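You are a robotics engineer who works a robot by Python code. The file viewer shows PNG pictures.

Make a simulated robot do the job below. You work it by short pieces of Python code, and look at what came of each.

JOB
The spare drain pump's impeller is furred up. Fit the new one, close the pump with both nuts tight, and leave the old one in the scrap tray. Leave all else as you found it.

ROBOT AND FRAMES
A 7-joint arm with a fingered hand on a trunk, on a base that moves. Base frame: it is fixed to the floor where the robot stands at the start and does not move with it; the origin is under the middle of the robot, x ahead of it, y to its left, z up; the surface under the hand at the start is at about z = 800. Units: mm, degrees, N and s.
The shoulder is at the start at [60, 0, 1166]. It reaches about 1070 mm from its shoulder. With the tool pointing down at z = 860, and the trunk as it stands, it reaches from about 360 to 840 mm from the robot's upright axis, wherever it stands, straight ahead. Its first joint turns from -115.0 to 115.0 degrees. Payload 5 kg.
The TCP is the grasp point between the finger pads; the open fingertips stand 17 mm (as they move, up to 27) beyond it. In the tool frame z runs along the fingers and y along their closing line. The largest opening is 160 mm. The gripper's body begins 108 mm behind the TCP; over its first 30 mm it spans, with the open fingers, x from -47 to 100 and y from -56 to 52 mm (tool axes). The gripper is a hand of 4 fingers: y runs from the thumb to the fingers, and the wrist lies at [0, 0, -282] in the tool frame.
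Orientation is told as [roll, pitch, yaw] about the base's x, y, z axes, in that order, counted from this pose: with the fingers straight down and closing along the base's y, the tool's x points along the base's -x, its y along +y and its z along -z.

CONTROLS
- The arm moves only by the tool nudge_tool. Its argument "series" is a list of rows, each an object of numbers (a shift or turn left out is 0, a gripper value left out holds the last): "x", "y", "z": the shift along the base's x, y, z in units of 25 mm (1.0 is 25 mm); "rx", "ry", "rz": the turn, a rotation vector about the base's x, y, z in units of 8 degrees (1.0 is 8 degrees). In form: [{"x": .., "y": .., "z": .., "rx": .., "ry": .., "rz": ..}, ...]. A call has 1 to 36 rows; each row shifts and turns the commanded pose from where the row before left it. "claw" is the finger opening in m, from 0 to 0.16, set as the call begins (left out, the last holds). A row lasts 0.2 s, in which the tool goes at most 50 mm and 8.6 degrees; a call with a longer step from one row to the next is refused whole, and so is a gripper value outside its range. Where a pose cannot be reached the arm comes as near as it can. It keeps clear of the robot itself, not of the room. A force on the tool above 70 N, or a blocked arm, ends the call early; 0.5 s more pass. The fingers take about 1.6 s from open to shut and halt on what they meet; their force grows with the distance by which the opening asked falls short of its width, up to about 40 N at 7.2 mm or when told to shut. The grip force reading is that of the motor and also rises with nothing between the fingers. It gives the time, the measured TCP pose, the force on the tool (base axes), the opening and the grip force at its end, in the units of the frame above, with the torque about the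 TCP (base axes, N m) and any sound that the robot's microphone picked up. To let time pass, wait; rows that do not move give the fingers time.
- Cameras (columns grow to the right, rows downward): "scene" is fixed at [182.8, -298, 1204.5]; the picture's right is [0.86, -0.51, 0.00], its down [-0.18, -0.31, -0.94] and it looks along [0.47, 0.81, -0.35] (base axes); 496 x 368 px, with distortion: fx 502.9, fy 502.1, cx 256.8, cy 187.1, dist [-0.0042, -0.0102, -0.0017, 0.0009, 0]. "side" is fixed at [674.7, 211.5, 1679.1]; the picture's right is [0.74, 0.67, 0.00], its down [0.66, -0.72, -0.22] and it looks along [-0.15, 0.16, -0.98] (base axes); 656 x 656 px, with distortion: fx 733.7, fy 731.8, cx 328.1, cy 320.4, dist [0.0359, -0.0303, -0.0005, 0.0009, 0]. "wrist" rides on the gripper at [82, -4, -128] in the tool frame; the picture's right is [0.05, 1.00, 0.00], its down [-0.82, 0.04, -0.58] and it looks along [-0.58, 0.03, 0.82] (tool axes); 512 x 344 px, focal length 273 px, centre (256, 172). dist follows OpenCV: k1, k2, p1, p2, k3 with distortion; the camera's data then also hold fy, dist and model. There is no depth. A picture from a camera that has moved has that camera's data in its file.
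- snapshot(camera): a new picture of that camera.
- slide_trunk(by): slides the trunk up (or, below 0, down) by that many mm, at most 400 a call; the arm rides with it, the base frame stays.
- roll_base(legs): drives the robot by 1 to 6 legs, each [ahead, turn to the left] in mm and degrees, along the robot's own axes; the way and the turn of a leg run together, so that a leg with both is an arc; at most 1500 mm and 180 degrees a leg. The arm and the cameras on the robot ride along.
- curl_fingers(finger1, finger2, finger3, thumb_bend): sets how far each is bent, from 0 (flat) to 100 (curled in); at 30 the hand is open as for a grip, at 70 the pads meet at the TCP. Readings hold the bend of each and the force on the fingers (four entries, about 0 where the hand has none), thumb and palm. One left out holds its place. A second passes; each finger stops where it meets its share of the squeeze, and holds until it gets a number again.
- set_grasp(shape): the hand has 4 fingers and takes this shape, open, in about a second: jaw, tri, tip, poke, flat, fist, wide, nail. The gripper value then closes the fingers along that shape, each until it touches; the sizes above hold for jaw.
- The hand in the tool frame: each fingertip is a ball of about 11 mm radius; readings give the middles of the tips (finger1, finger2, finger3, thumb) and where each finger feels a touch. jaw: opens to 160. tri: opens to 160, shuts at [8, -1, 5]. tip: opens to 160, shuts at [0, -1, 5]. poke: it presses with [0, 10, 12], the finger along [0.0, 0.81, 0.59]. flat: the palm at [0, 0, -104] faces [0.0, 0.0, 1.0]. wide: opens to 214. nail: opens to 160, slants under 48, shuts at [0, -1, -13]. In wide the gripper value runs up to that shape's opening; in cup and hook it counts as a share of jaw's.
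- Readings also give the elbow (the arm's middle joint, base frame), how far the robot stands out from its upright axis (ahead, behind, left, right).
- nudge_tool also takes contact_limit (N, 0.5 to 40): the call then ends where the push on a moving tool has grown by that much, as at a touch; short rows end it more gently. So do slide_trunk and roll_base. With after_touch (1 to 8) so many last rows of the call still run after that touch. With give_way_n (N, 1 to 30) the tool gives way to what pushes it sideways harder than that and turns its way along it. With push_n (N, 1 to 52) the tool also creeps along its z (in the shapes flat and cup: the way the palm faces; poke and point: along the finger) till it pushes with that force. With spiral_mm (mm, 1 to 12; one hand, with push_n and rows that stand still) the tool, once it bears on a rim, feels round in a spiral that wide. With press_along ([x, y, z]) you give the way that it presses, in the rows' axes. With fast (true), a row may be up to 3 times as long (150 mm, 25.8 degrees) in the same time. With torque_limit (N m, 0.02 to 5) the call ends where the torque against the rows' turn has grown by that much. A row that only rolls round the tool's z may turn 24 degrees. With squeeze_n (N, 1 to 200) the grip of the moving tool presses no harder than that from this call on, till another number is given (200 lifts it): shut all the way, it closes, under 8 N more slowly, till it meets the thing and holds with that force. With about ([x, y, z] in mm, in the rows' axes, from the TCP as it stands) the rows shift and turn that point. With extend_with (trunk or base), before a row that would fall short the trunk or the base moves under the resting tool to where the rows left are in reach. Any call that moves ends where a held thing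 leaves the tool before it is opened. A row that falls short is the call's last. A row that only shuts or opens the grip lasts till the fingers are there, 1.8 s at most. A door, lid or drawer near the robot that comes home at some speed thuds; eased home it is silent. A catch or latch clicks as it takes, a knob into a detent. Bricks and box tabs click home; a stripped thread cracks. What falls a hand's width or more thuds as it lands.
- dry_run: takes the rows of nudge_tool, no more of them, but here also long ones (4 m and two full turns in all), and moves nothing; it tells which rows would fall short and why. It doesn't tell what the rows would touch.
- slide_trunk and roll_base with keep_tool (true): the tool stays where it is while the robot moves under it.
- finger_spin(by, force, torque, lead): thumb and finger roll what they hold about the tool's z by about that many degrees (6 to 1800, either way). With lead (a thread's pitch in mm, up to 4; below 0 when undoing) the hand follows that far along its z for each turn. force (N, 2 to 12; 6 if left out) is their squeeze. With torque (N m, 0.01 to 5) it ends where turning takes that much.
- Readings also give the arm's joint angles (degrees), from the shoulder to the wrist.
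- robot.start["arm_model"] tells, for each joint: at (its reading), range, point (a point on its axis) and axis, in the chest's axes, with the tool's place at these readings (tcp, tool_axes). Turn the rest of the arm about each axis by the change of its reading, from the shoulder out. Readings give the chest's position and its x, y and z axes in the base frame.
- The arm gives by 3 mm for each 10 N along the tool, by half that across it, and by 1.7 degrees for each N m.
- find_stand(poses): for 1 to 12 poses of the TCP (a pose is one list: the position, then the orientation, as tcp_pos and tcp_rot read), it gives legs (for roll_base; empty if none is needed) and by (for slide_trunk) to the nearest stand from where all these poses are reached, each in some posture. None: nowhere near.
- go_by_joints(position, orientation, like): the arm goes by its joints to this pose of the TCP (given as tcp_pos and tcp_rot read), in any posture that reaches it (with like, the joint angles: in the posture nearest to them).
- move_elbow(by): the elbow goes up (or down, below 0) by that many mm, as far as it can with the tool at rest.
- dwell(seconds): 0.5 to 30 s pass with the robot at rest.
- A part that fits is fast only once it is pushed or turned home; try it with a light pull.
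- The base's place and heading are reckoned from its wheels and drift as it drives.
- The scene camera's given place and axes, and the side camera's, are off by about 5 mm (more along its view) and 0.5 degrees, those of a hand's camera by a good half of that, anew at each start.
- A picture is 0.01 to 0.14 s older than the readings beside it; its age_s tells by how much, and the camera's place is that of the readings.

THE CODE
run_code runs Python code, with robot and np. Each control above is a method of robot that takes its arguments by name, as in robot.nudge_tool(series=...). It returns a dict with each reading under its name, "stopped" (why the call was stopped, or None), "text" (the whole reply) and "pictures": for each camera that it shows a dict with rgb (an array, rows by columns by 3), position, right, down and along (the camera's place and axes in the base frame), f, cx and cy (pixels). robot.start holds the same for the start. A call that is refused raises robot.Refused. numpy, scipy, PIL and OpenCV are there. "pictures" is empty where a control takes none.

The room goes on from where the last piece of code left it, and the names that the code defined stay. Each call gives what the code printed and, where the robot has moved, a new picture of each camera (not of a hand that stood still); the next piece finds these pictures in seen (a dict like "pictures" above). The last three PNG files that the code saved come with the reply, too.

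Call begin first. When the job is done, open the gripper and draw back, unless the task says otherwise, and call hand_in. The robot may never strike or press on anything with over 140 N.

Request:
begin()

```text
The code runs in /workdir/runs/start0.
clock: 0.0
tcp_pos: [337.7, 457.9, 966.3]
tcp_rot: [0.0, -0.1, 0.0]
contact_force: [-0.1, -0.9, -0.4]
wrist_torque: [-0.01, -0.03, 0.01]
grip_width: 160.1
gripper_force: 0.0
shape: jaw
bend: [30.0, 30.0, 30.0, 30.0]
finger forces: [0.0, 0.0, 0.1, 0.1, 0.1, 0.1]
fingertips: [[29.4, 90.1, 7.4], [-0.6, 90.2, 7.0], [-29.2, 90.6, 7.2], [0.0, -92.4, 4.1]]
joint angles: [-43.3, 30.0, 19.5, 104.1, -27.9, 56.1, -35.9]
elbow: [214.0, 164.7, 1482.9]
trunk travel left (down, up): [-775.0, 215.0]
robot x, y, heading: [-2.5, 0.4, 0.2]
stands out: [404.0, 302.0, 561.0, 345.0]
chest position: [-0.1, -0.3, 1166.0]
chest axes: [[1.0, 0.0, 0.0], [0.0, 1.0, -0.0001], [0.0, 0.0001, 1.0]]
at 0 s; pictures: scene, wrist, side
```

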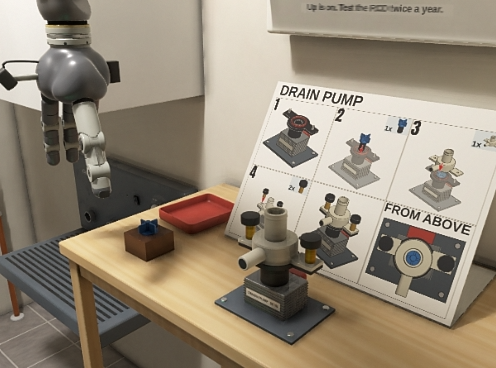

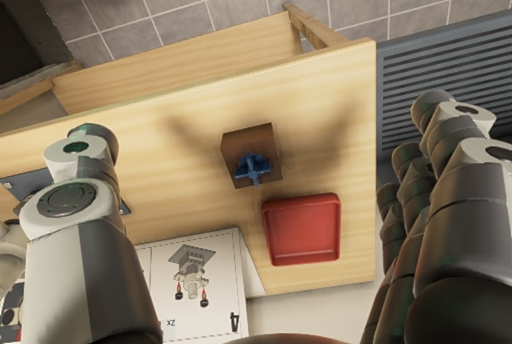

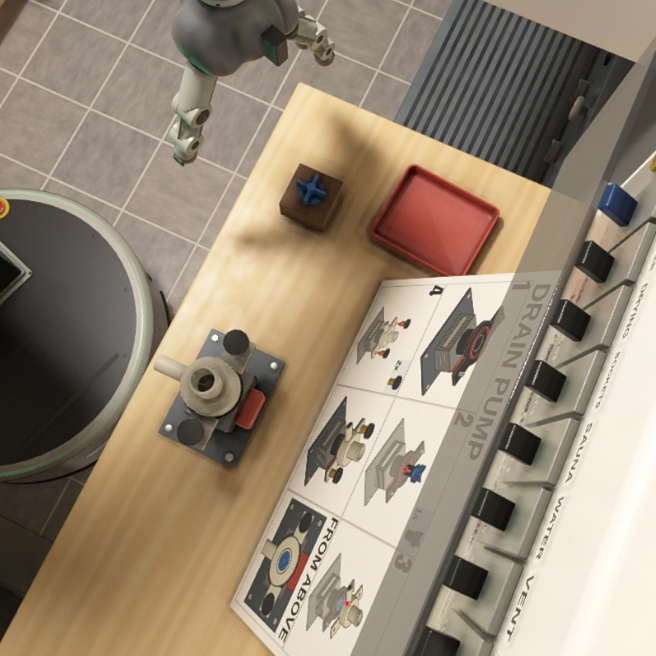

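```python
from PIL import Image
import cv2, json
P=robot.start['pictures']
for k,v in P.items():
    print(k,{a:b for a,b in v.items() if a!='rgb'}, v['rgb'].shape)
print({k:v for k,v in robot.start.items() if k not in('pictures','text')})
def crop(pic,box,s,name):
    im=pic['rgb'] if isinstance(pic,dict) else pic
    x0,y0,x1,y1=box
    c=Image.fromarray(np.asarray(im,dtype=np.uint8)).crop(box).resize((int((x1-x0)*s),int((y1-y0)*s)),Image.LANCZOS)
    c.save(name)
crop(P['scene'],(220,70,496,350),4,'a.png')
crop(P['side'],(140,300,320,480),5,'b.png')
crop(P['side'],(220,260,580,656),3,'c.png')
```

```text
scene {'position': array([ 182.8, -298. , 1204.5]), 'right': array([ 0.8621, -0.5067,  0.    ]), 'down': array([-0.1797, -0.3057, -0.935 ]), 'along': array([ 0.4737,  0.8061, -0.3546]), 'f': 502.9, 'cx': 256.8, 'cy': 187.1, 'fy': 502.1, 'dist': array([-0.0042, -0.0102, -0.0017,  0.0009,  0.    ]), 'model': 'radial', 'age_s': 0.102} (368, 496, 3)
wrist {'position': array([ 255.8,  454.1, 1094.2]), 'right': array([-5.200e-02,  9.987e-01,  4.000e-04]), 'down': array([0.8152, 0.0421, 0.5778]), 'along': array([ 0.5769,  0.0304, -0.8163]), 'f': 272.6, 'cx': 256.0, 'cy': 172.0, 'age_s': 0.03} (344, 512, 3)
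side {'position': array([ 674.7,  211.5, 1679.1]), 'right': array([0.7382, 0.6746, 0.    ]), 'down': array([ 0.6579, -0.72  , -0.2209]), 'along': array([-0.149 ,  0.163 , -0.9753]), 'f': 733.7, 'cx': 328.1, 'cy': 320.4, 'fy': 731.8, 'dist': array([ 0.0359, -0.0303, -0.0005,  0.0009,  0.    ]), 'model': 'radial', 'age_s': 0.08} (656, 656, 3)
{'stopped': None, 'clock': 0.0, 'tcp_pos': [337.7, 457.9, 966.3], 'tcp_rot': [0.0, -0.1, 0.0], 'contact_force': [-0.1, -0.9, -0.4], 'wrist_torque': [-0.01, -0.03, 0.01], 'grip_width': 160.1, 'gripper_force': 0.0, 'shape': 'jaw', 'bend': [30.0, 30.0, 30.0, 30.0], 'finger forces': [0.0, 0.0, 0.1, 0.1, 0.1, 0.1], 'fingertips': [[29.4, 90.1, 7.4], [-0.6, 90.2, 7.0], [-29.2, 90.6, 7.2], [0.0, -92.4, 4.1]], 'joint angles': [-43.3, 30.0, 19.5, 104.1, -27.9, 56.1, -35.9], 'elbow': [214.0, 164.7, 1482.9], 'trunk travel left (down, up)': [-775.0, 215.0], 'robot x, y, heading': [-2.5, 0.4, 0.2], 'stands out': [404.0, 302.0, 561.0, 345.0], 'chest position': [-0.1, -0.3, 1166.0], 'chest axes': [[1.0, 0.0, 0.0], [0.0, 1.0, -0.0001], [0.0, 0.0001, 1.0]], 'arm_model': {'at': [-43.25, 30.03, 19.52, 104.08, -27.91, 56.12, -35.85], 'range': [[-112.0, 112.0], [-18.0, 155.0], [-147.0, 147.0], [2.0, 147.0], [-164.0, 164.0], [-164.0, 164.0], [-172.0, 172.0]], 'point': [[60.0, -0.1, -100.0], [60.0, -0.1, 0.0], [102.3, 39.7, 100.5], [215.5, 164.3, 316.3], [266.4, 272.6, 260.9], [337.4, 458.3, 82.3], [337.4, 458.4, 12.3]], 'axis': [[0.0, 0.0001, -1.0], [-0.6852, 0.7283, 0.0001], [0.3645, 0.3429, 0.8658], [-0.8565, 0.4883, 0.1672], [0.2657, 0.6949, -0.6682], [-0.7019, 0.5073, -0.5], [-0.0001, 0.0001, -1.0]], 'slides': [False, False, False, False, False, False, False], 'tcp': [337.4, 458.4, -199.4], 'tool_axes': [[-1.0, 0.0001, 0.0001], [0.0001, 1.0, 0.0001], [-0.0001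, 0.0001, -1.0]]}}
at 0 s; pictures: a.png, b.png, c.png
```

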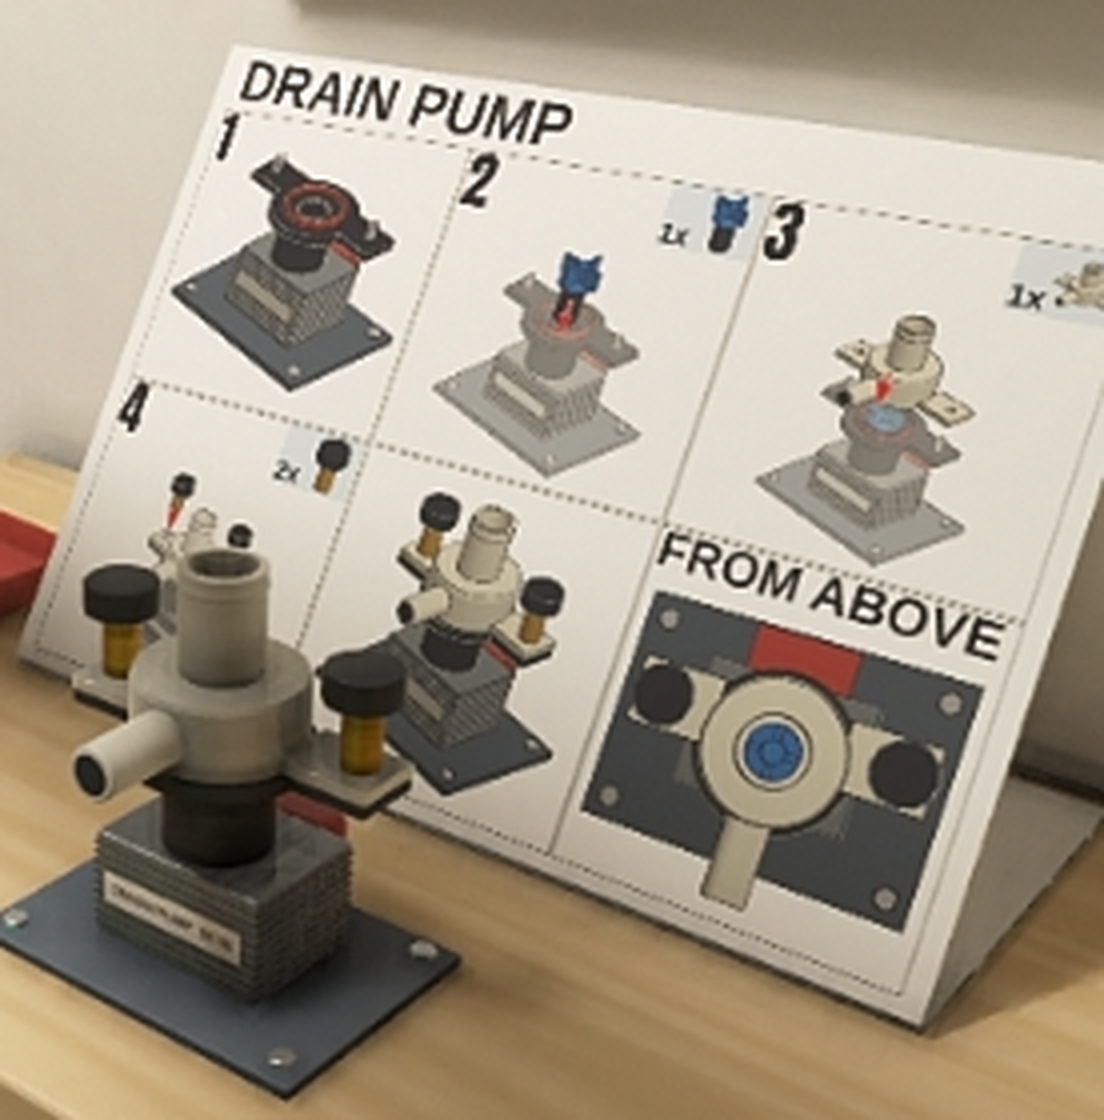

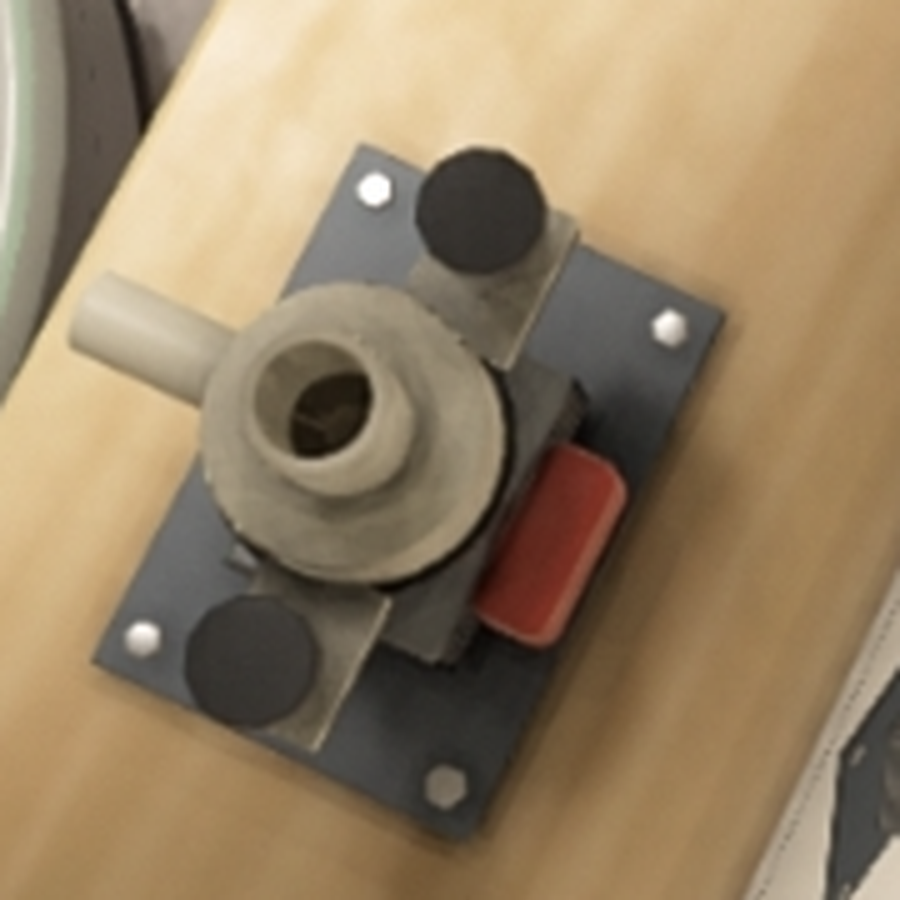

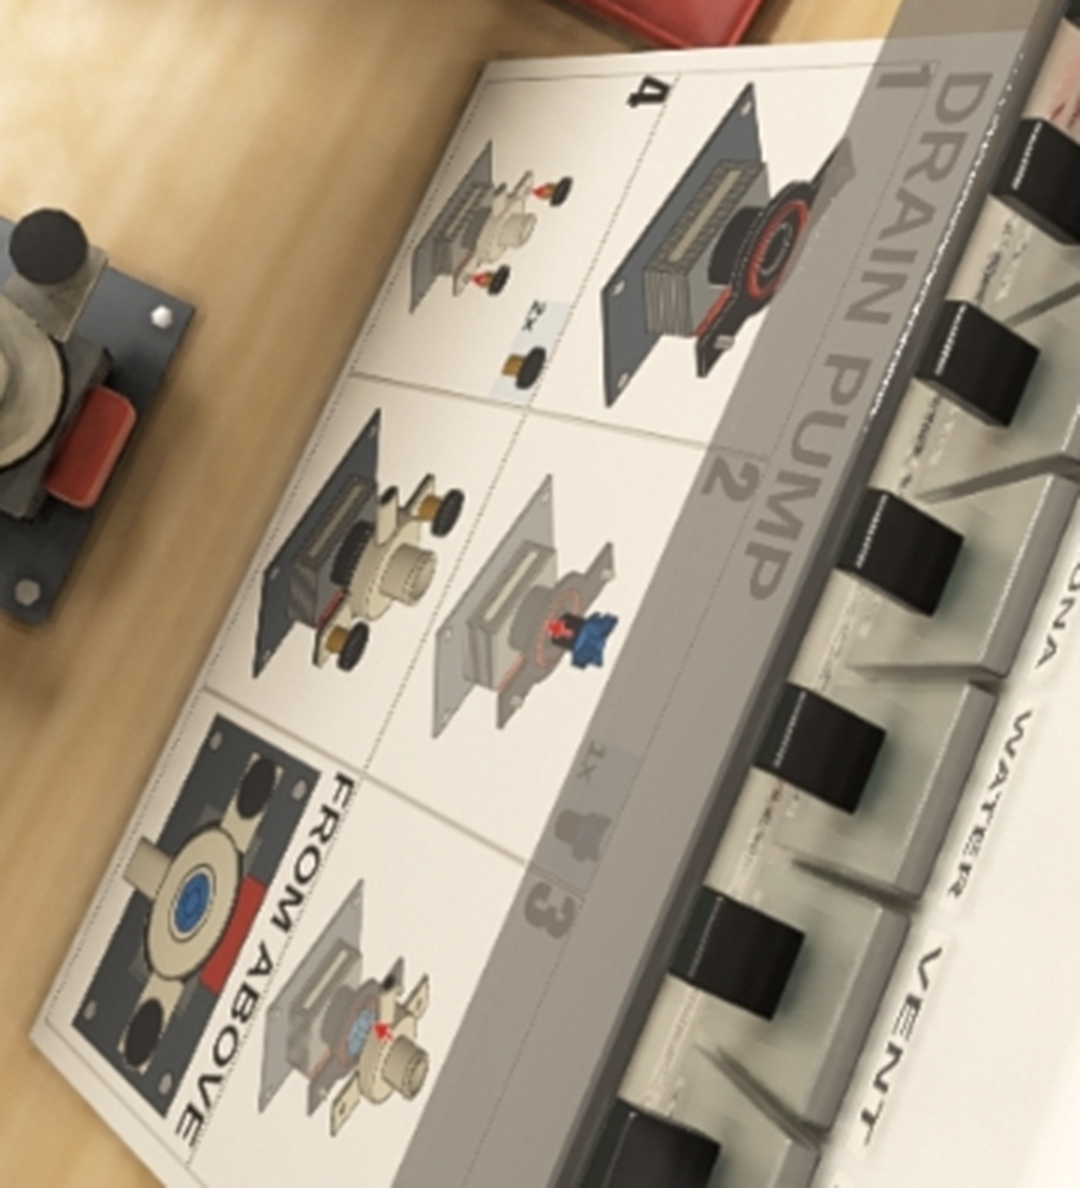

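```python
from PIL import ImageDraw
from scipy.spatial.transform import Rotation as Rot
np.set_printoptions(precision=2,suppress=True,linewidth=160)
def camK(p):
    K=np.array([[p['f'],0,p['cx']],[0,p.get('fy',p['f']),p['cy']],[0,0,1.]])
    d=np.array(p.get('dist',np.zeros(5)),float)
    R=np.array([p['right'],p['down'],p['along']],float)
    return K,d,R,np.array(p['position'],float)
def ray(p,uv):
    K,d,R,c=camK(p)
    n=cv2.undistortPoints(np.array([[uv]],float),K,d)[0,0]
    v=R.T@np.array([n[0],n[1],1.]); return c,v/np.linalg.norm(v)
def proj(p,X):
    K,d,R,c=camK(p)
    X=np.atleast_2d(np.array(X,float)); Y=(X-c)@R.T
    uv,_=cv2.projectPoints(Y.reshape(-1,1,3),np.zeros(3),np.zeros(3),K,d)
    return uv.reshape(-1,2)
def onz(p,uv,z):
    c,v=ray(p,uv); return c+v*(z-c[2])/v[2]
def tri(obs):
    A=np.zeros((3,3));b=np.zeros(3);rs=[ray(p,uv) for p,uv in obs]
    for c,v in rs:
        M=np.eye(3)-np.outer(v,v);A+=M;b+=M@c
    X=np.linalg.solve(A,b)
    return X,[round(float(np.linalg.norm(np.cross(X-c,v))),2) for c,v in rs]
def crop(pic,box,s,name,grid=10,pts=None,gamma=1.0):
    im=pic['rgb'] if isinstance(pic,dict) else pic
    im=np.asarray(im,dtype=np.uint8)
    if gamma!=1: im=(255*(im/255.)**gamma).astype(np.uint8)
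    x0,y0,x1,y1=[int(b) for b in box]
    c=Image.fromarray(im).crop((x0,y0,x1,y1)).resize((int((x1-x0)*s),int((y1-y0)*s)),Image.BICUBIC)
    d=ImageDraw.Draw(c)
    if grid:
        for x in range((x0//grid+1)*grid,x1,grid):
            X=(x-x0+.5)*s; d.line([X,0,X,8],fill=(0,255,0)); d.text((X+2,8),str(x),fill=(0,255,0))
        for y in range((y0//grid+1)*grid,y1,grid):
            Y=(y-y0+.5)*s; d.line([0,Y,8,Y],fill=(0,255,0)); d.text((10,Y-5),str(y),fill=(0,255,0))
    if pts is not None:
        for u,v in pts:
            X=(u-x0+.5)*s;Y=(v-y0+.5)*s
            d.ellipse([X-1.5,Y-1.5,X+1.5,Y+1.5],fill=(255,0,255))
    if name: c.save(name)
    return c
def unc(box,s,X,Y): return (box[0]+X/s-.5, box[1]+Y/s-.5)
S0=P
crop(P['scene'],(210,190,345,350),7,'a.png',gamma=.8)
crop(P['scene'],(110,185,245,270),7,'b.png',gamma=.8)
crop(P['side'],(270,150,510,290),4,'c.png',gamma=.8)
```

```text
at 0 s; pictures: a.png, b.png, c.png
```

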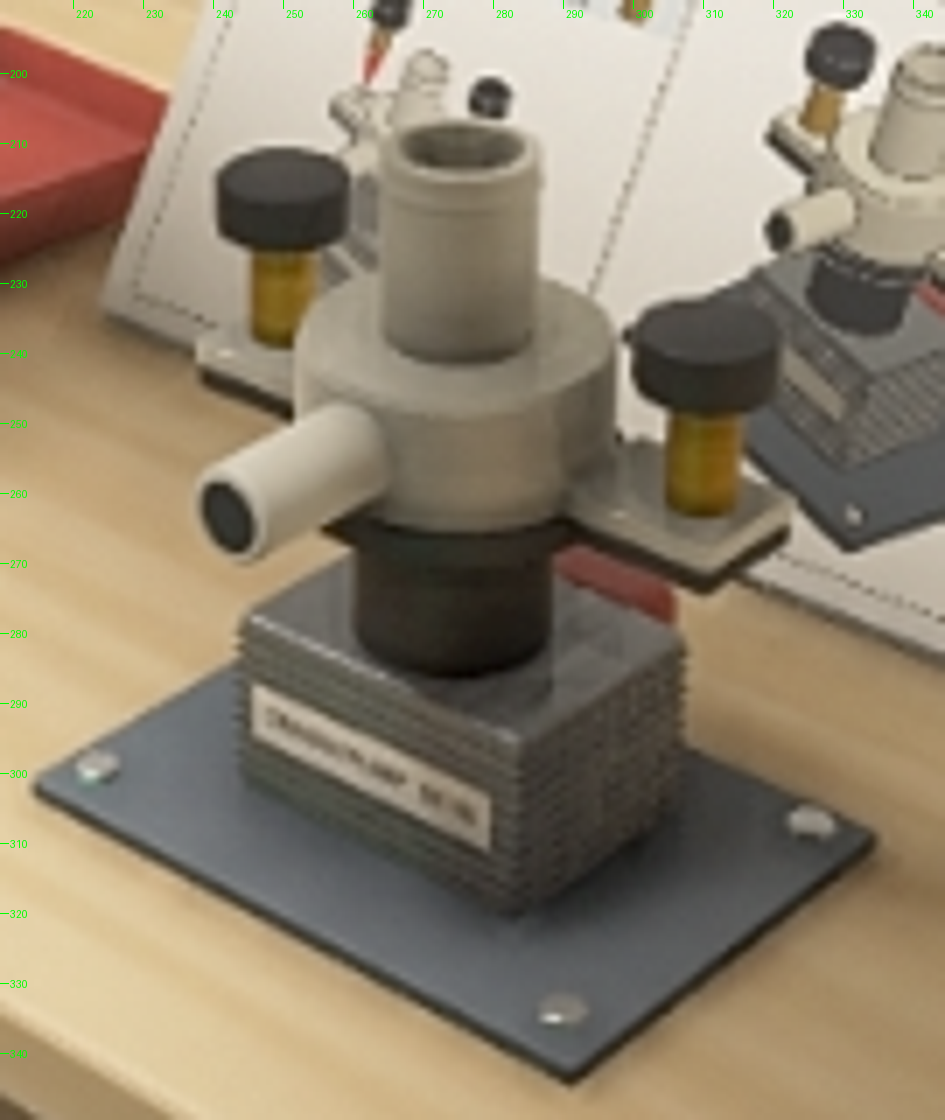

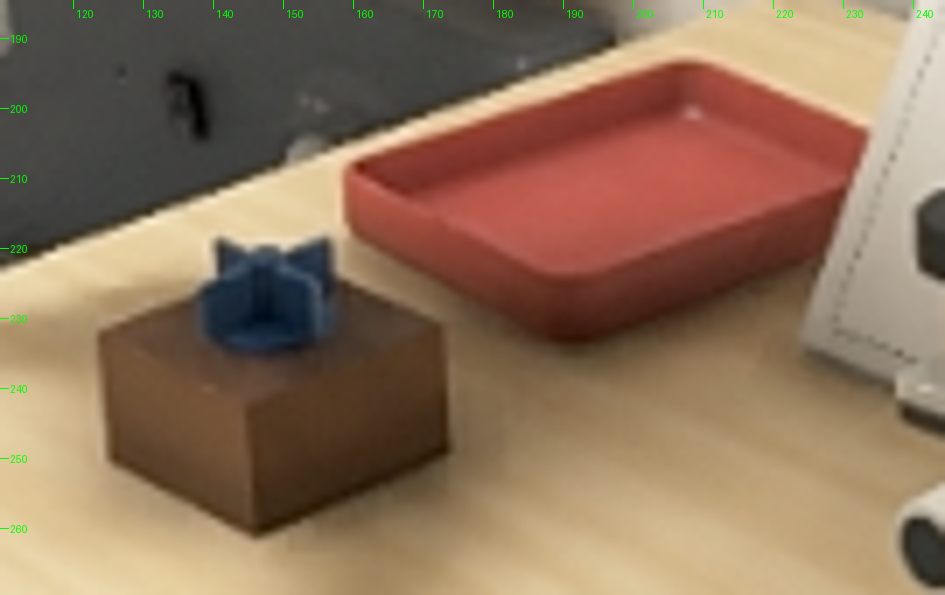

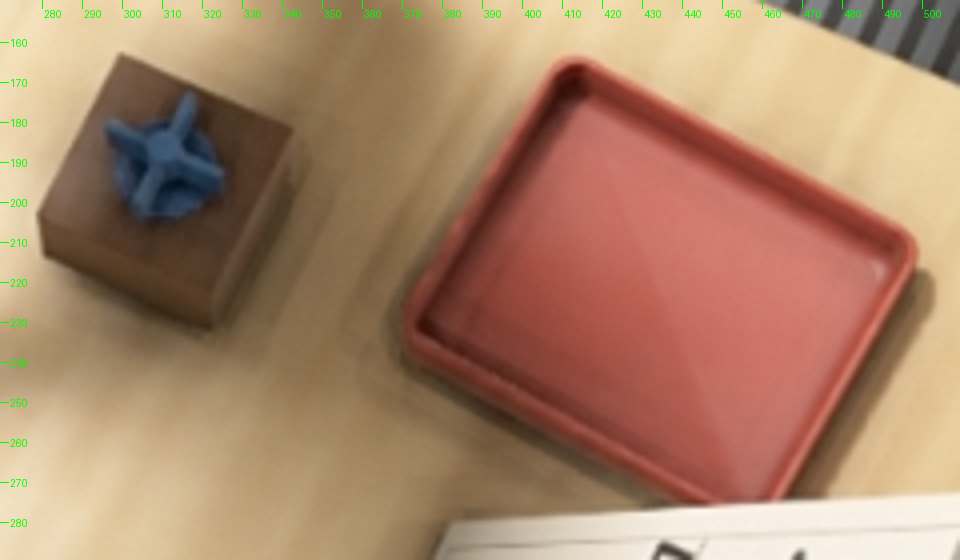

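```python
sc,sd,wr=P['scene'],P['side'],P['wrist']
A=lambda X,Y:unc((210,190),7,X,Y)
B=lambda X,Y:unc((140,300),5,X,Y)
Bs=lambda X,Y:unc((110,185),7,X,Y)
C=lambda X,Y:unc((270,150),4,X,Y)
for n,a,b in [('nutL',A(283,174),B(480,207)),('nutR',A(707,329),B(248,660)),('inlet',A(462,148),B(312,398)),
 ('boltFL',A(97,764),B(374,189)),('boltFR',A(561,1007),B(143,638)),('boltBR',A(811,820),B(445,787)),
 ('cFL',A(33,785),B(362,145)),('cFR',A(570,1072),B(93,660)),('cBR',A(877,835),B(470,838)),
 ('outlet',A(227,517),B(88,312)),
 ('imp',Bs(266,255),C(165,148)),('blk1',Bs(98,333),C(121,53)),('blk2',Bs(247,405),C(38,213)),('blk3',Bs(444,325),C(211,290)),('blkb2',Bs(256,538),C(44,255)),('blkb3',Bs(452,452),C(211,328)),
 ('tray1',Bs(345,168),C(568,58)),('tray2',Bs(560,275),C(408,335)),('tray3',Bs(690,60),C(915,245)),
 ('board',A(103,315),(383,280))]:
    print(n,*tri([(sc,a),(sd,b)]))
for uv in [(300,83),(552,189),(0,645),(170,325),(232,608),(383,280)]:
    print(uv,onz(sd,uv,800))
print(tri([(sc,(278,82)),(sd,(562,270))]))
print(tri([(sc,(59,241)),(sd,(300,83)),(wr,(375,40))]))
print(tri([(sc,Bs(266,255)),(sd,C(165,148)),(wr,(253,170))]))
```

```text
nutL [500.21 257.21 920.91] [1.97, 1.97]
nutR [531.2  157.42 921.69] [2.11, 2.11]
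inlet [508.22 204.62 944.57] [1.72, 1.72]
boltFL [451.67 249.76 804.13] [1.71, 1.71]
boltFR [487.77 135.65 805.38] [1.74, 1.74]
boltBR [563.91 159.39 805.08] [2.62, 2.62]
cFL [440.38 255.96 799.31] [1.9, 1.9]
cFR [481.84 123.74 801.42] [1.79, 1.79]
cBR [576.18 154.37 800.38] [2.24, 2.24]
outlet [447.46 184.96 893.62] [2.06, 2.06]
imp [417.53 460.38 849.15] [2.88, 2.88]
blk1 [380.06 480.11 829.24] [2.57, 2.57]
blk2 [398.06 423.56 830.19] [2.17, 2.17]
blk3 [453.97 441.32 829.72] [2.44, 2.44]
blkb2 [397.63 423.33 795.25] [2.53, 2.53]
blkb3 [453.76 441.21 795.06] [2.38, 2.38]
tray1 [479.68 579.98 813.99] [3.79, 3.79]
tray2 [502.71 477.09 816.38] [5.72, 5.72]
tray3 [600.09 606.35 813.56] [5.02, 5.02]
board [553.29 445.03 796.79] [2.65, 2.65]
(300, 83) [295.56 571.21 800.  ]
(552, 189) [634.87 677.86 800.  ]
(0, 645) [ 521.33 -160.12  800.  ]
(170, 325) [401.29 223.42 800.  ]
(232, 608) [684.69  40.29 800.  ]
(383, 280) [555.95 442.59 800.  ]
(array([ 697.33,  491.54, 1055.11]), [4.42, 4.42])
(array([292.66, 574.44, 796.03]), [7.22, 1.73, 6.48])
(array([419.44, 459.28, 852.39]), [5.02, 2.1, 3.94])
at 0 s; pictures: none, as the robot has not moved
```

```python
R0=np.diag([-1.,1,-1])
def Rt(rpy): return Rot.from_euler('xyz',rpy,degrees=True).as_matrix()@R0
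st={k:v for k,v in robot.start.items()}
LOG=[]
def show(r,extra=()):
    keys=['clock','stopped','tcp_pos','tcp_rot','contact_force','wrist_torque','grip_width','gripper_force']+list(extra)
    print(' | '.join(f"{k}:{r.get(k)}" for k in keys))
    for k in r:
        if 'sound' in k or 'heard' in k: print('  SOUND',k,r[k])
def upd(r,quiet=False,extra=()):
    global st
    st=r
    if not quiet: show(r,extra)
    return r
def rows_for(dp,rv,step=25.,astep=6.,n=None):
    dp=np.array(dp,float);rv=np.array(rv,float)
    if n is None: n=int(max(1,np.ceil(np.linalg.norm(dp)/step),np.ceil(np.linalg.norm(rv)/astep)))
    return [dict(x=dp[0]/25/n,y=dp[1]/25/n,z=dp[2]/25/n,rx=rv[0]/8/n,ry=rv[1]/8/n,rz=rv[2]/8/n) for _ in range(n)]
def delta(pos=None,rpy=None):
    dp=np.zeros(3) if pos is None else np.array(pos,float)-np.array(st['tcp_pos'])
    rv=np.zeros(3) if rpy is None else Rot.from_matrix(Rt(rpy)@Rt(st['tcp_rot']).T).as_rotvec(degrees=True)
    return dp,rv
def goto(pos=None,rpy=None,step=25.,astep=6.,quiet=False,**kw):
    dp,rv=delta(pos,rpy)
    rows=rows_for(dp,rv,step,astep)
    while rows:
        r=upd(robot.nudge_tool(series=rows[:36],**kw),quiet); rows=rows[36:]
        if r['stopped']: 
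            print('STOP',r['stopped']);break
    return r
def rel(dp,rv=(0,0,0),step=25.,astep=6.,quiet=False,still=0,**kw):
    return upd(robot.nudge_tool(series=rows_for(dp,rv,step,astep)+[{} for _ in range(still)],**kw),quiet)
def dry(pos,rpy):
    dp,rv=delta(pos,rpy); print(robot.dry_run(series=rows_for(dp,rv))['text'])
r=goto([350,430,1040],[0,0,0])
r=robot.set_grasp(shape='tip'); upd(r); print(r['text'])
dry([440,300,1050],[0,0,-72.5])
```

```text
clock:1.4 | stopped:None | tcp_pos:[349.9, 430.7, 1039.9] | tcp_rot:[0.0, -0.1, 0.0] | contact_force:[-0.9, 0.2, -0.3] | wrist_torque:[-0.03, -0.03, -0.02] | grip_width:160.1 | gripper_force:0.0
clock:2.2 | stopped:None | tcp_pos:[350.0, 430.7, 1039.9] | tcp_rot:[0.0, -0.1, 0.0] | contact_force:[-0.9, 0.2, 0.5] | wrist_torque:[-0.02, 0.02, 0.02] | grip_width:160.1 | gripper_force:0.1
clock: 2.2
tcp_pos: [350.0, 430.7, 1039.9]
tcp_rot: [0.0, -0.1, 0.0]
contact_force: [-0.9, 0.2, 0.5]
wrist_torque: [-0.02, 0.02, 0.02]
grip_width: 160.1
gripper_force: 0.1
shape: tip
bend: [6.0, 30.0, 6.0, 27.0]
finger forces: [0.0, 0.0, 0.0, 0.1, 0.1, 0.0]
fingertips: [[30.6, 120.9, -11.4], [-0.2, 90.0, 5.8], [-29.8, 121.1, -12.7], [-0.1, -93.1, 3.8]]
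joint angles: [-38.9, 21.8, 20.9, 104.1, -27.0, 65.3, -44.2]
elbow: [191.5, 123.7, 1511.4]
trunk travel left (down, up): [-775.0, 215.0]
robot x, y, heading: [-2.5, 0.4, 0.2]
stands out: [417.0, 302.0, 566.0, 345.0]
chest position: [-0.1, -0.3, 1166.0]
chest axes: [[1.0, 0.0, 0.0], [0.0, 1.0, -0.0001], [0.0, 0.0001, 1.0]]
every row is in reach
fingertips at the last pose, as now bent (base frame): [[546.0, 364.0, 1062.0], [525.0, 326.0, 1044.0], [564.0, 307.0, 1062.0], [351.0, 271.0, 1047.0]]
at 2 s; pictures: scene, wrist, side
```

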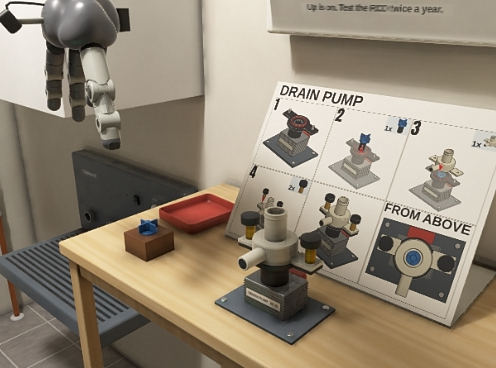

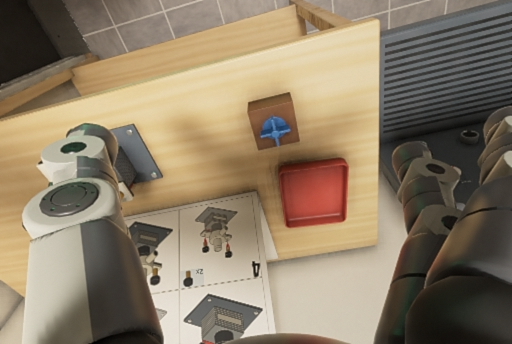

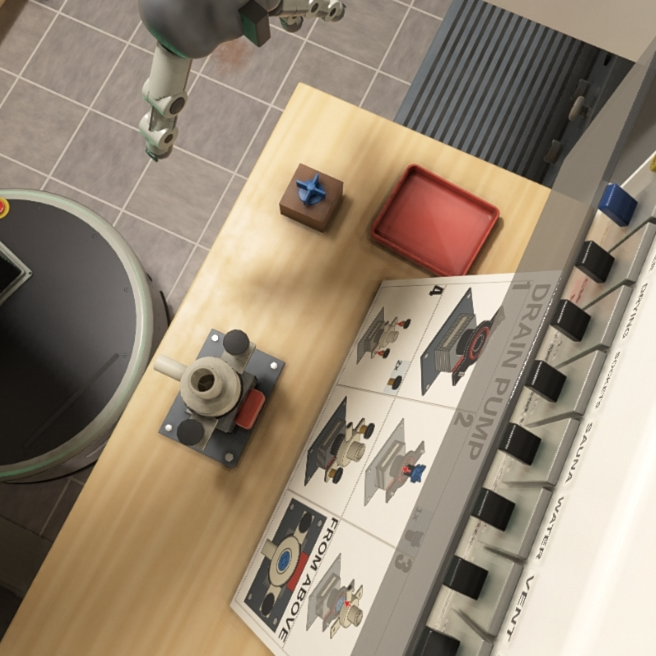

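```python
V={}
def snap(name,cam='wrist'):
    p=robot.snapshot(camera=cam)['pictures'][cam]
    p=dict(p); p['tcp']=np.array(st['tcp_pos']); p['rpy']=np.array(st['tcp_rot'])
    V[name]=p; return p
YAW=-72.5
nn=np.array([np.cos(np.radians(17.5)),np.sin(np.radians(17.5)),0]); tt=np.array([-nn[1],nn[0],0]); zz=np.array([0,0,1.])
r=goto([450,290,1040],[0,0,YAW],claw=0.08)
r=goto([505,240,1000],[0,0,YAW])
show(r,['fingertips','joint angles','elbow'])
p=snap('v1'); crop(p,(100,20,420,300),3.5,'a.png',grid=20)
```

```text
clock:5.3 | stopped:None | tcp_pos:[449.5, 290.5, 1040.6] | tcp_rot:[-0.2, 0.6, -72.5] | contact_force:[-0.6, 0.3, 0.0] | wrist_torque:[-0.02, 0.01, -0.01] | grip_width:80.3 | gripper_force:0.0
clock:6.7 | stopped:None | tcp_pos:[505.3, 238.6, 1000.5] | tcp_rot:[-0.2, -0.5, -72.6] | contact_force:[-0.1, -0.2, -0.7] | wrist_torque:[0.01, -0.02, -0.02] | grip_width:80.3 | gripper_force:0.0
clock:6.7 | stopped:None | tcp_pos:[505.3, 238.6, 1000.5] | tcp_rot:[-0.2, -0.5, -72.6] | contact_force:[-0.1, -0.2, -0.7] | wrist_torque:[0.01, -0.02, -0.02] | grip_width:80.3 | gripper_force:0.0 | fingertips:[[30.0, 124.6, -15.6], [0.4, 49.8, 6.6], [-29.5, 125.5, -14.9], [0.1, -52.7, 4.7]] | joint angles:[-26.3, 22.3, 2.6, 108.7, -17.2, 57.5, -2.9] | elbow:[222.6, 82.5, 1509.6]
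at 7 s; pictures: scene, wrist, side, a.png
```

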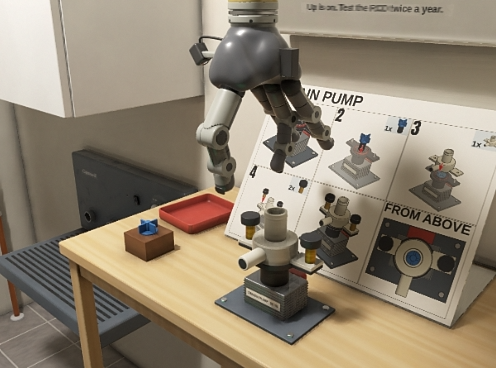

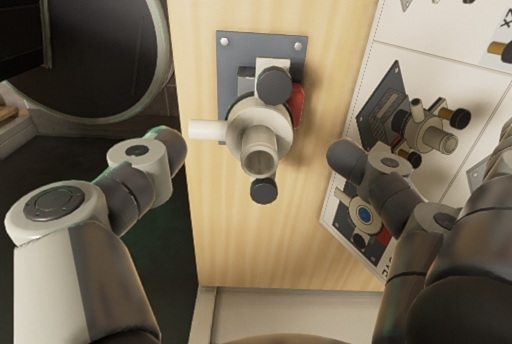

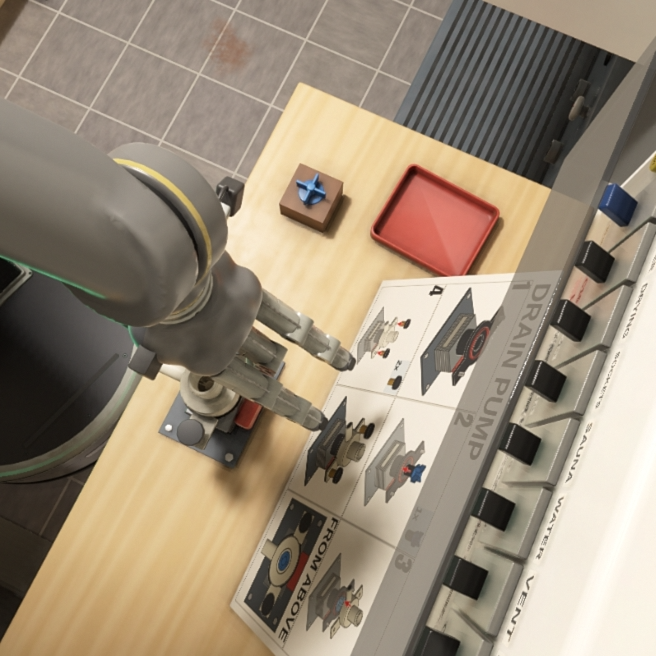

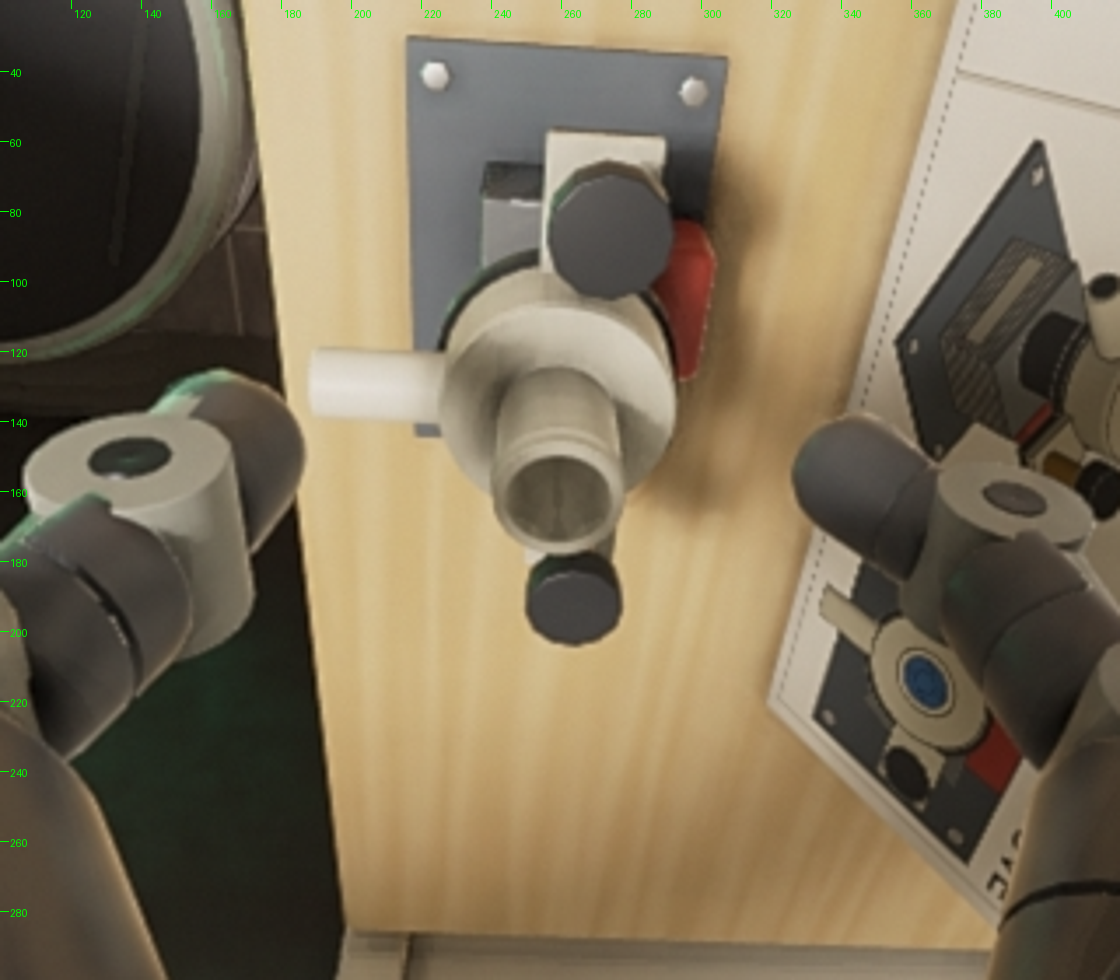

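```python
views=[('v2',[510,175,1000],-72.5),('v3',[520,205,1000],-130),('v4',[535,220,1000],-10),('v5',[530,200,1000],40),('v6',[490,290,990],-72.5)]
ims=[]
for name,pos,yaw in views:
    r=goto(pos,[0,0,yaw]); r=rel([0,0,0],quiet=True)
    p=snap(name); 
    ims.append(crop(p,(150,10,370,260),3,None,grid=20))
def sheet(ims,name):
    W=sum(i.width for i in ims);H=max(i.height for i in ims)
    o=Image.new('RGB',(W,H));x=0
    for i in ims: o.paste(i,(x,0));x+=i.width
    o.save(name)
sheet(ims[:2],'a.png');sheet(ims[2:4],'b.png');sheet(ims[4:],'c.png')
```

```text
clock:7.7 | stopped:None | tcp_pos:[510.2, 177.5, 999.1] | tcp_rot:[0.4, 0.1, -72.4] | contact_force:[0.3, -0.1, -0.1] | wrist_torque:[0.01, 0.01, 0.0] | grip_width:80.3 | gripper_force:0.1
clock:10.4 | stopped:None | tcp_pos:[519.2, 205.1, 1000.3] | tcp_rot:[-0.4, -0.2, -130.0] | contact_force:[0.6, 0.4, -1.2] | wrist_torque:[0.0, 0.0, 0.01] | grip_width:80.3 | gripper_force:0.0
clock:15.1 | stopped:None | tcp_pos:[535.4, 220.2, 999.1] | tcp_rot:[0.0, 0.2, -9.9] | contact_force:[0.1, 0.1, -0.6] | wrist_torque:[-0.02, 0.0, 0.01] | grip_width:80.3 | gripper_force:0.1
clock:17.6 | stopped:None | tcp_pos:[531.1, 200.1, 1001.7] | tcp_rot:[0.3, -0.3, 39.9] | contact_force:[-0.1, -1.3, -0.3] | wrist_torque:[-0.02, 0.0, 0.02] | grip_width:80.3 | gripper_force:0.0
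clock:22.0 | stopped:None | tcp_pos:[487.5, 289.6, 988.6] | tcp_rot:[-0.2, 0.2, -72.6] | contact_force:[0.9, 0.2, 0.4] | wrist_torque:[0.0, 0.01, 0.0] | grip_width:80.3 | gripper_force:0.0
at 22 s; pictures: scene, wrist, side, a.png, b.png, c.png
```

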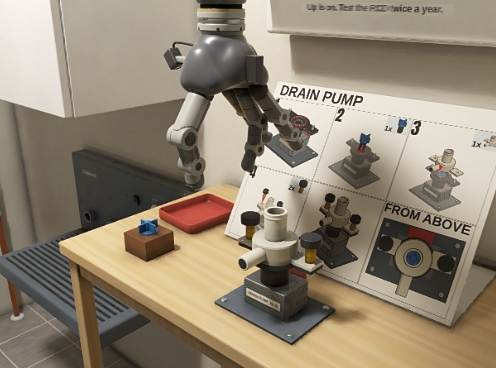

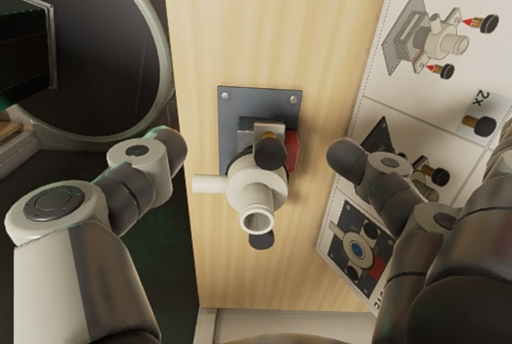

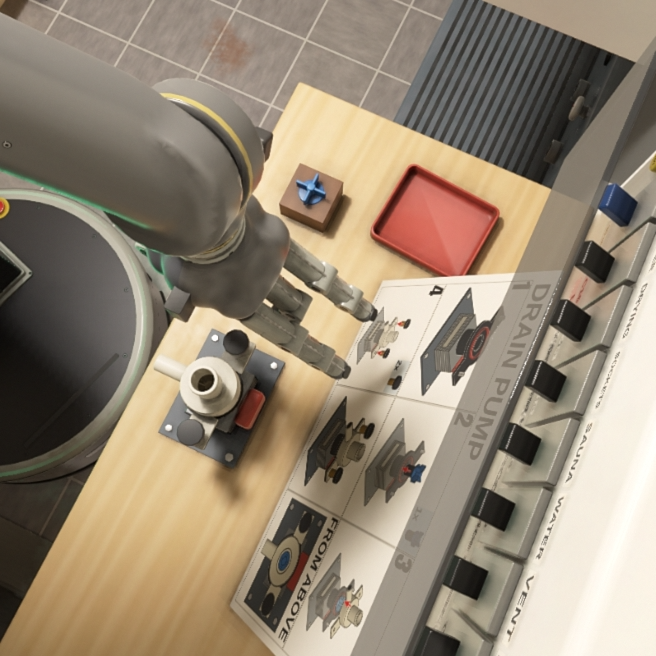

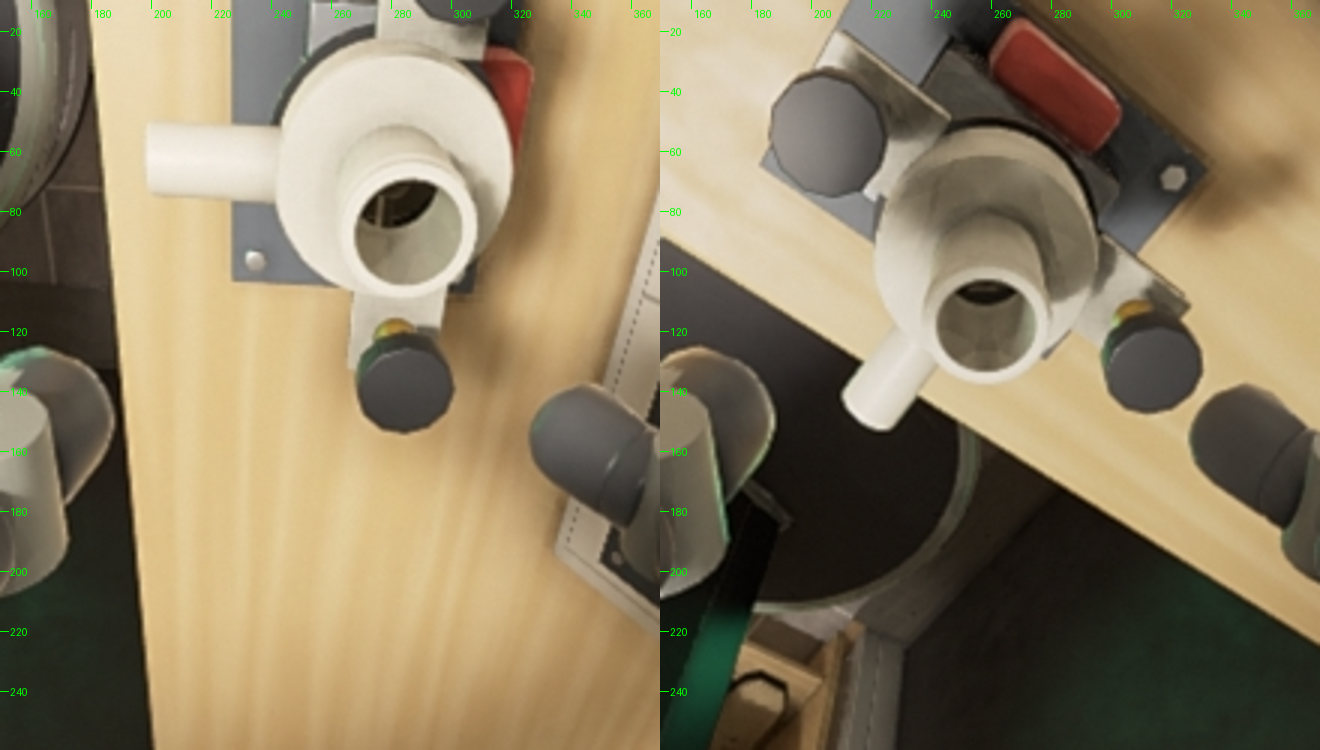

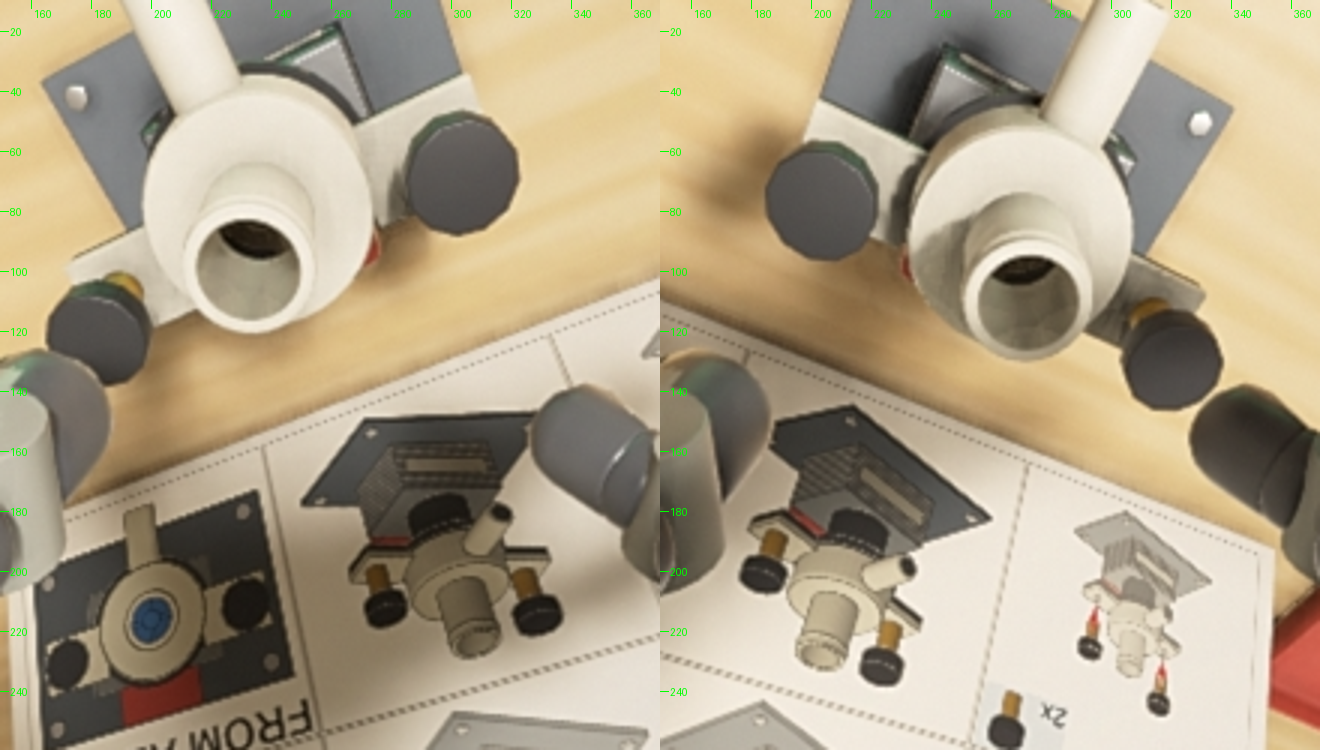

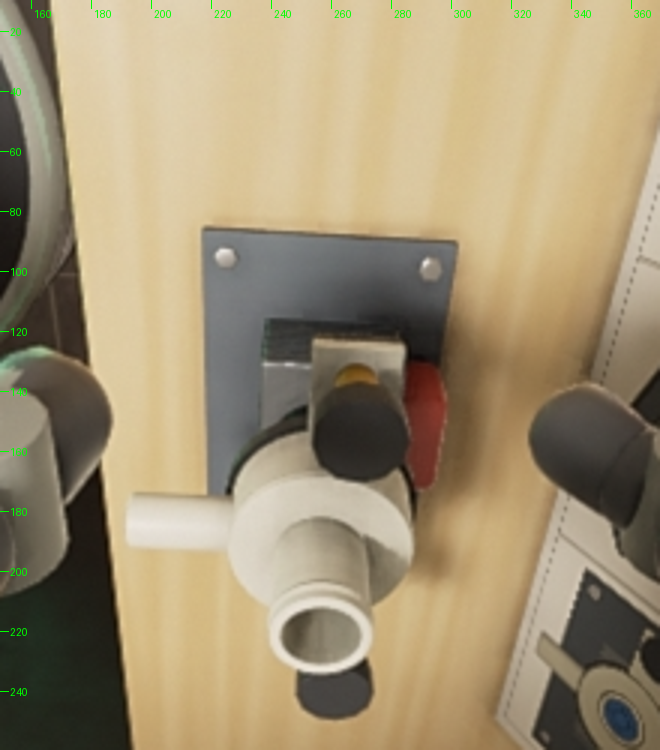

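```python
from scipy.optimize import least_squares
U1=lambda X,Y:unc((100,20),3.5,X,Y); U=lambda X,Y:unc((150,10),3,X%660,Y)
OBS=[]
def add(v,f,**k):
    for n,xy in k.items(): OBS.append((v,n,f(*xy)))
add('v1',U1,nutL=(612,236),nutR=(574,606),inlet=(557,497),boltFL=(435,75),boltBL=(692,91),cFL=(407,36),cBL=(727,57),cFR=(415,435))
add('v2',U,inlet=(408,231),nutR=(405,389),boltFR=(255,261),cFR=(232,280))
add('v3',U,nutL=(827,136),nutR=(1153,369),inlet=(985,325),boltBR=(1173,178),cBR=(1213,168))
add('v4',U,nutL=(462,176),nutR=(98,339),inlet=(248,268),boltFR=(76,97),cFR=(42,80))
add('v5',U,nutR=(822,206),nutL=(1173,366),inlet=(1028,303),boltFL=(1200,122),cFL=(1234,108))
add('v6',U,nutL=(361,438),inlet=(321,635),boltFL=(225,257),boltBL=(430,268),cFL=(203,227),cBL=(457,241))
V['sc']=dict(sc);V['sd']=dict(sd)
add('sc',A,nutL=(283,174),nutR=(707,329),inlet=(462,148),boltFL=(97,764),boltFR=(561,1007),boltBR=(811,820),cFL=(33,785),cFR=(570,1072),cBR=(877,835))
add('sd',B,nutL=(480,207),nutR=(248,660),inlet=(312,398),boltFL=(374,189),boltFR=(143,638),boltBR=(445,787),cFL=(362,145),cFR=(93,660),cBR=(470,838),boltBL=(669,327),cBL=(724,316))
add('sc',Bs,imp=(266,255),blk1=(98,333),blk2=(247,405),blk3=(444,325))
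add('sd',C,imp=(165,148),blk1=(121,53),blk2=(38,213),blk3=(211,290))
def corr(p,c):
    q=dict(p);R=np.array([p['right'],p['down'],p['along']],float)
    q['position']=np.array(p['position'])+R.T@c[:3]
    R2=Rot.from_rotvec(np.radians(c[3:6])).as_matrix()@R
    q['right'],q['down'],q['along']=R2; return q
CAL={'wrist':np.zeros(6),'scene':np.zeros(6),'side':np.zeros(6)}
def kind(p): return 'wrist' if p['f']<300 else ('scene' if p['f']<600 else 'side')
def cal(p): return corr(p,CAL[kind(p)])
def bundle():
    names=sorted({n for _,n,_ in OBS})
    X0=np.array([tri([(V[v],uv) for v,m,uv in OBS if m==n])[0] for n in names])
    ks=['wrist','scene','side']
    def f(x):
        cs={k:x[6*i:6*i+6] for i,k in enumerate(ks)};X=dict(zip(names,x[18:].reshape(-1,3)))
        res=[(proj(corr(V[v],cs[kind(V[v])]),X[n])[0]-uv)/0.5 for v,n,uv in OBS]
        pri=[cs['wrist']/[3,3,3,.3,.3,.3],cs['scene']/[5,5,8,.5,.5,.5],cs['side']/[5,5,8,.5,.5,.5]]
        return np.concatenate(res+pri)
    s=least_squares(f,np.r_[np.zeros(18),X0.ravel()],loss='soft_l1')
    for i,k in enumerate(ks): CAL[k]=s.x[6*i:6*i+6]; print(k,CAL[k])
    X=dict(zip(names,s.x[18:].reshape(-1,3)))
    cov=np.linalg.inv(s.jac.T@s.jac);sdv=np.sqrt(np.diag(cov))
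    print('sd wrist',sdv[:6])
    for i,n in enumerate(names): print(n,X[n],sdv[18+3*i:21+3*i])
    res=s.fun[:2*len(OBS)].reshape(-1,2)*.5
    print('rms',np.sqrt((res**2).mean()))
    for (v,n,_),e in zip(OBS,res):
        if np.linalg.norm(e)>1: print(v,n,e)
    return X
X=bundle()
d=X['nutL']-X['nutR'];print(np.linalg.norm(d),np.degrees(np.arctan2(d[1],d[0]))-90,(X['nutL']+X['nutR'])/2)
for k in ['v1','v2','v3','v4','v5','v6']:
    p=V[k];R=Rt(p['rpy']);print(k,R.T@(p['position']-p['tcp']),R.T@p['along'])
```

```text
wrist [-1.62 -0.38  2.45 -0.08 -0.23 -0.02]
scene [ 2.58 -1.02 -1.81 -0.03 -0.81  0.03]
side [ 6.25  4.72 -1.6   0.11 -0.14  0.15]
sd wrist [0.62 1.83 2.62 0.16 0.14 0.14]
blk1 [392.83 479.28 828.93] [1.32 1.57 4.04]
blk2 [410.54 422.99 829.58] [1.12 1.29 3.89]
blk3 [466.7  440.59 829.35] [1.09 1.34 4.02]
boltBL [539.97 273.38 802.65] [0.47 0.51 3.81]
boltBR [576.47 158.51 802.44] [0.51 0.52 3.72]
boltFL [463.65 249.25 801.95] [0.43 0.44 3.58]
boltFR [499.91 135.29 802.22] [0.55 0.52 3.6 ]
cBL [547.03 285.08 796.19] [0.53 0.53 3.86]
cBR [589.17 152.78 798.35] [0.79 0.73 3.78]
cFL [452.21 255.81 797.15] [0.45 0.44 3.59]
cFR [493.68 123.15 798.37] [0.52 0.56 3.6 ]
imp [430.33 459.53 848.88] [1.2  1.45 3.96]
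inlet [520.16 204.37 944.26] [0.25 0.26 3.18]
nutL [512.46 256.56 920.32] [0.26 0.28 3.23]
nutR [543.35 156.92 919.89] [0.3  0.37 3.26]
rms 0.4043522845211928
v3 cBR [-1.66 -0.34]
v4 nutR [-1.48 -0.5 ]
v4 inlet [-1.18 -0.48]
v5 nutL [0.9  1.31]
104.31356502138772 17.228188710305773 [527.91 206.74 920.1 ]
v1 [  81.67   -3.74 -126.61] [-0.58  0.03  0.82]
v2 [  81.83   -4.21 -126.69] [-0.58  0.03  0.81]
v3 [  81.53   -3.31 -128.43] [-0.58  0.03  0.82]
v4 [  80.7    -3.28 -128.02] [-0.58  0.03  0.81]
v5 [  82.38   -5.39 -127.11] [-0.58  0.03  0.82]
v6 [  81.37   -3.03 -127.91] [-0.58  0.03  0.82]
at 22 s; pictures: none, as the robot has not moved
```

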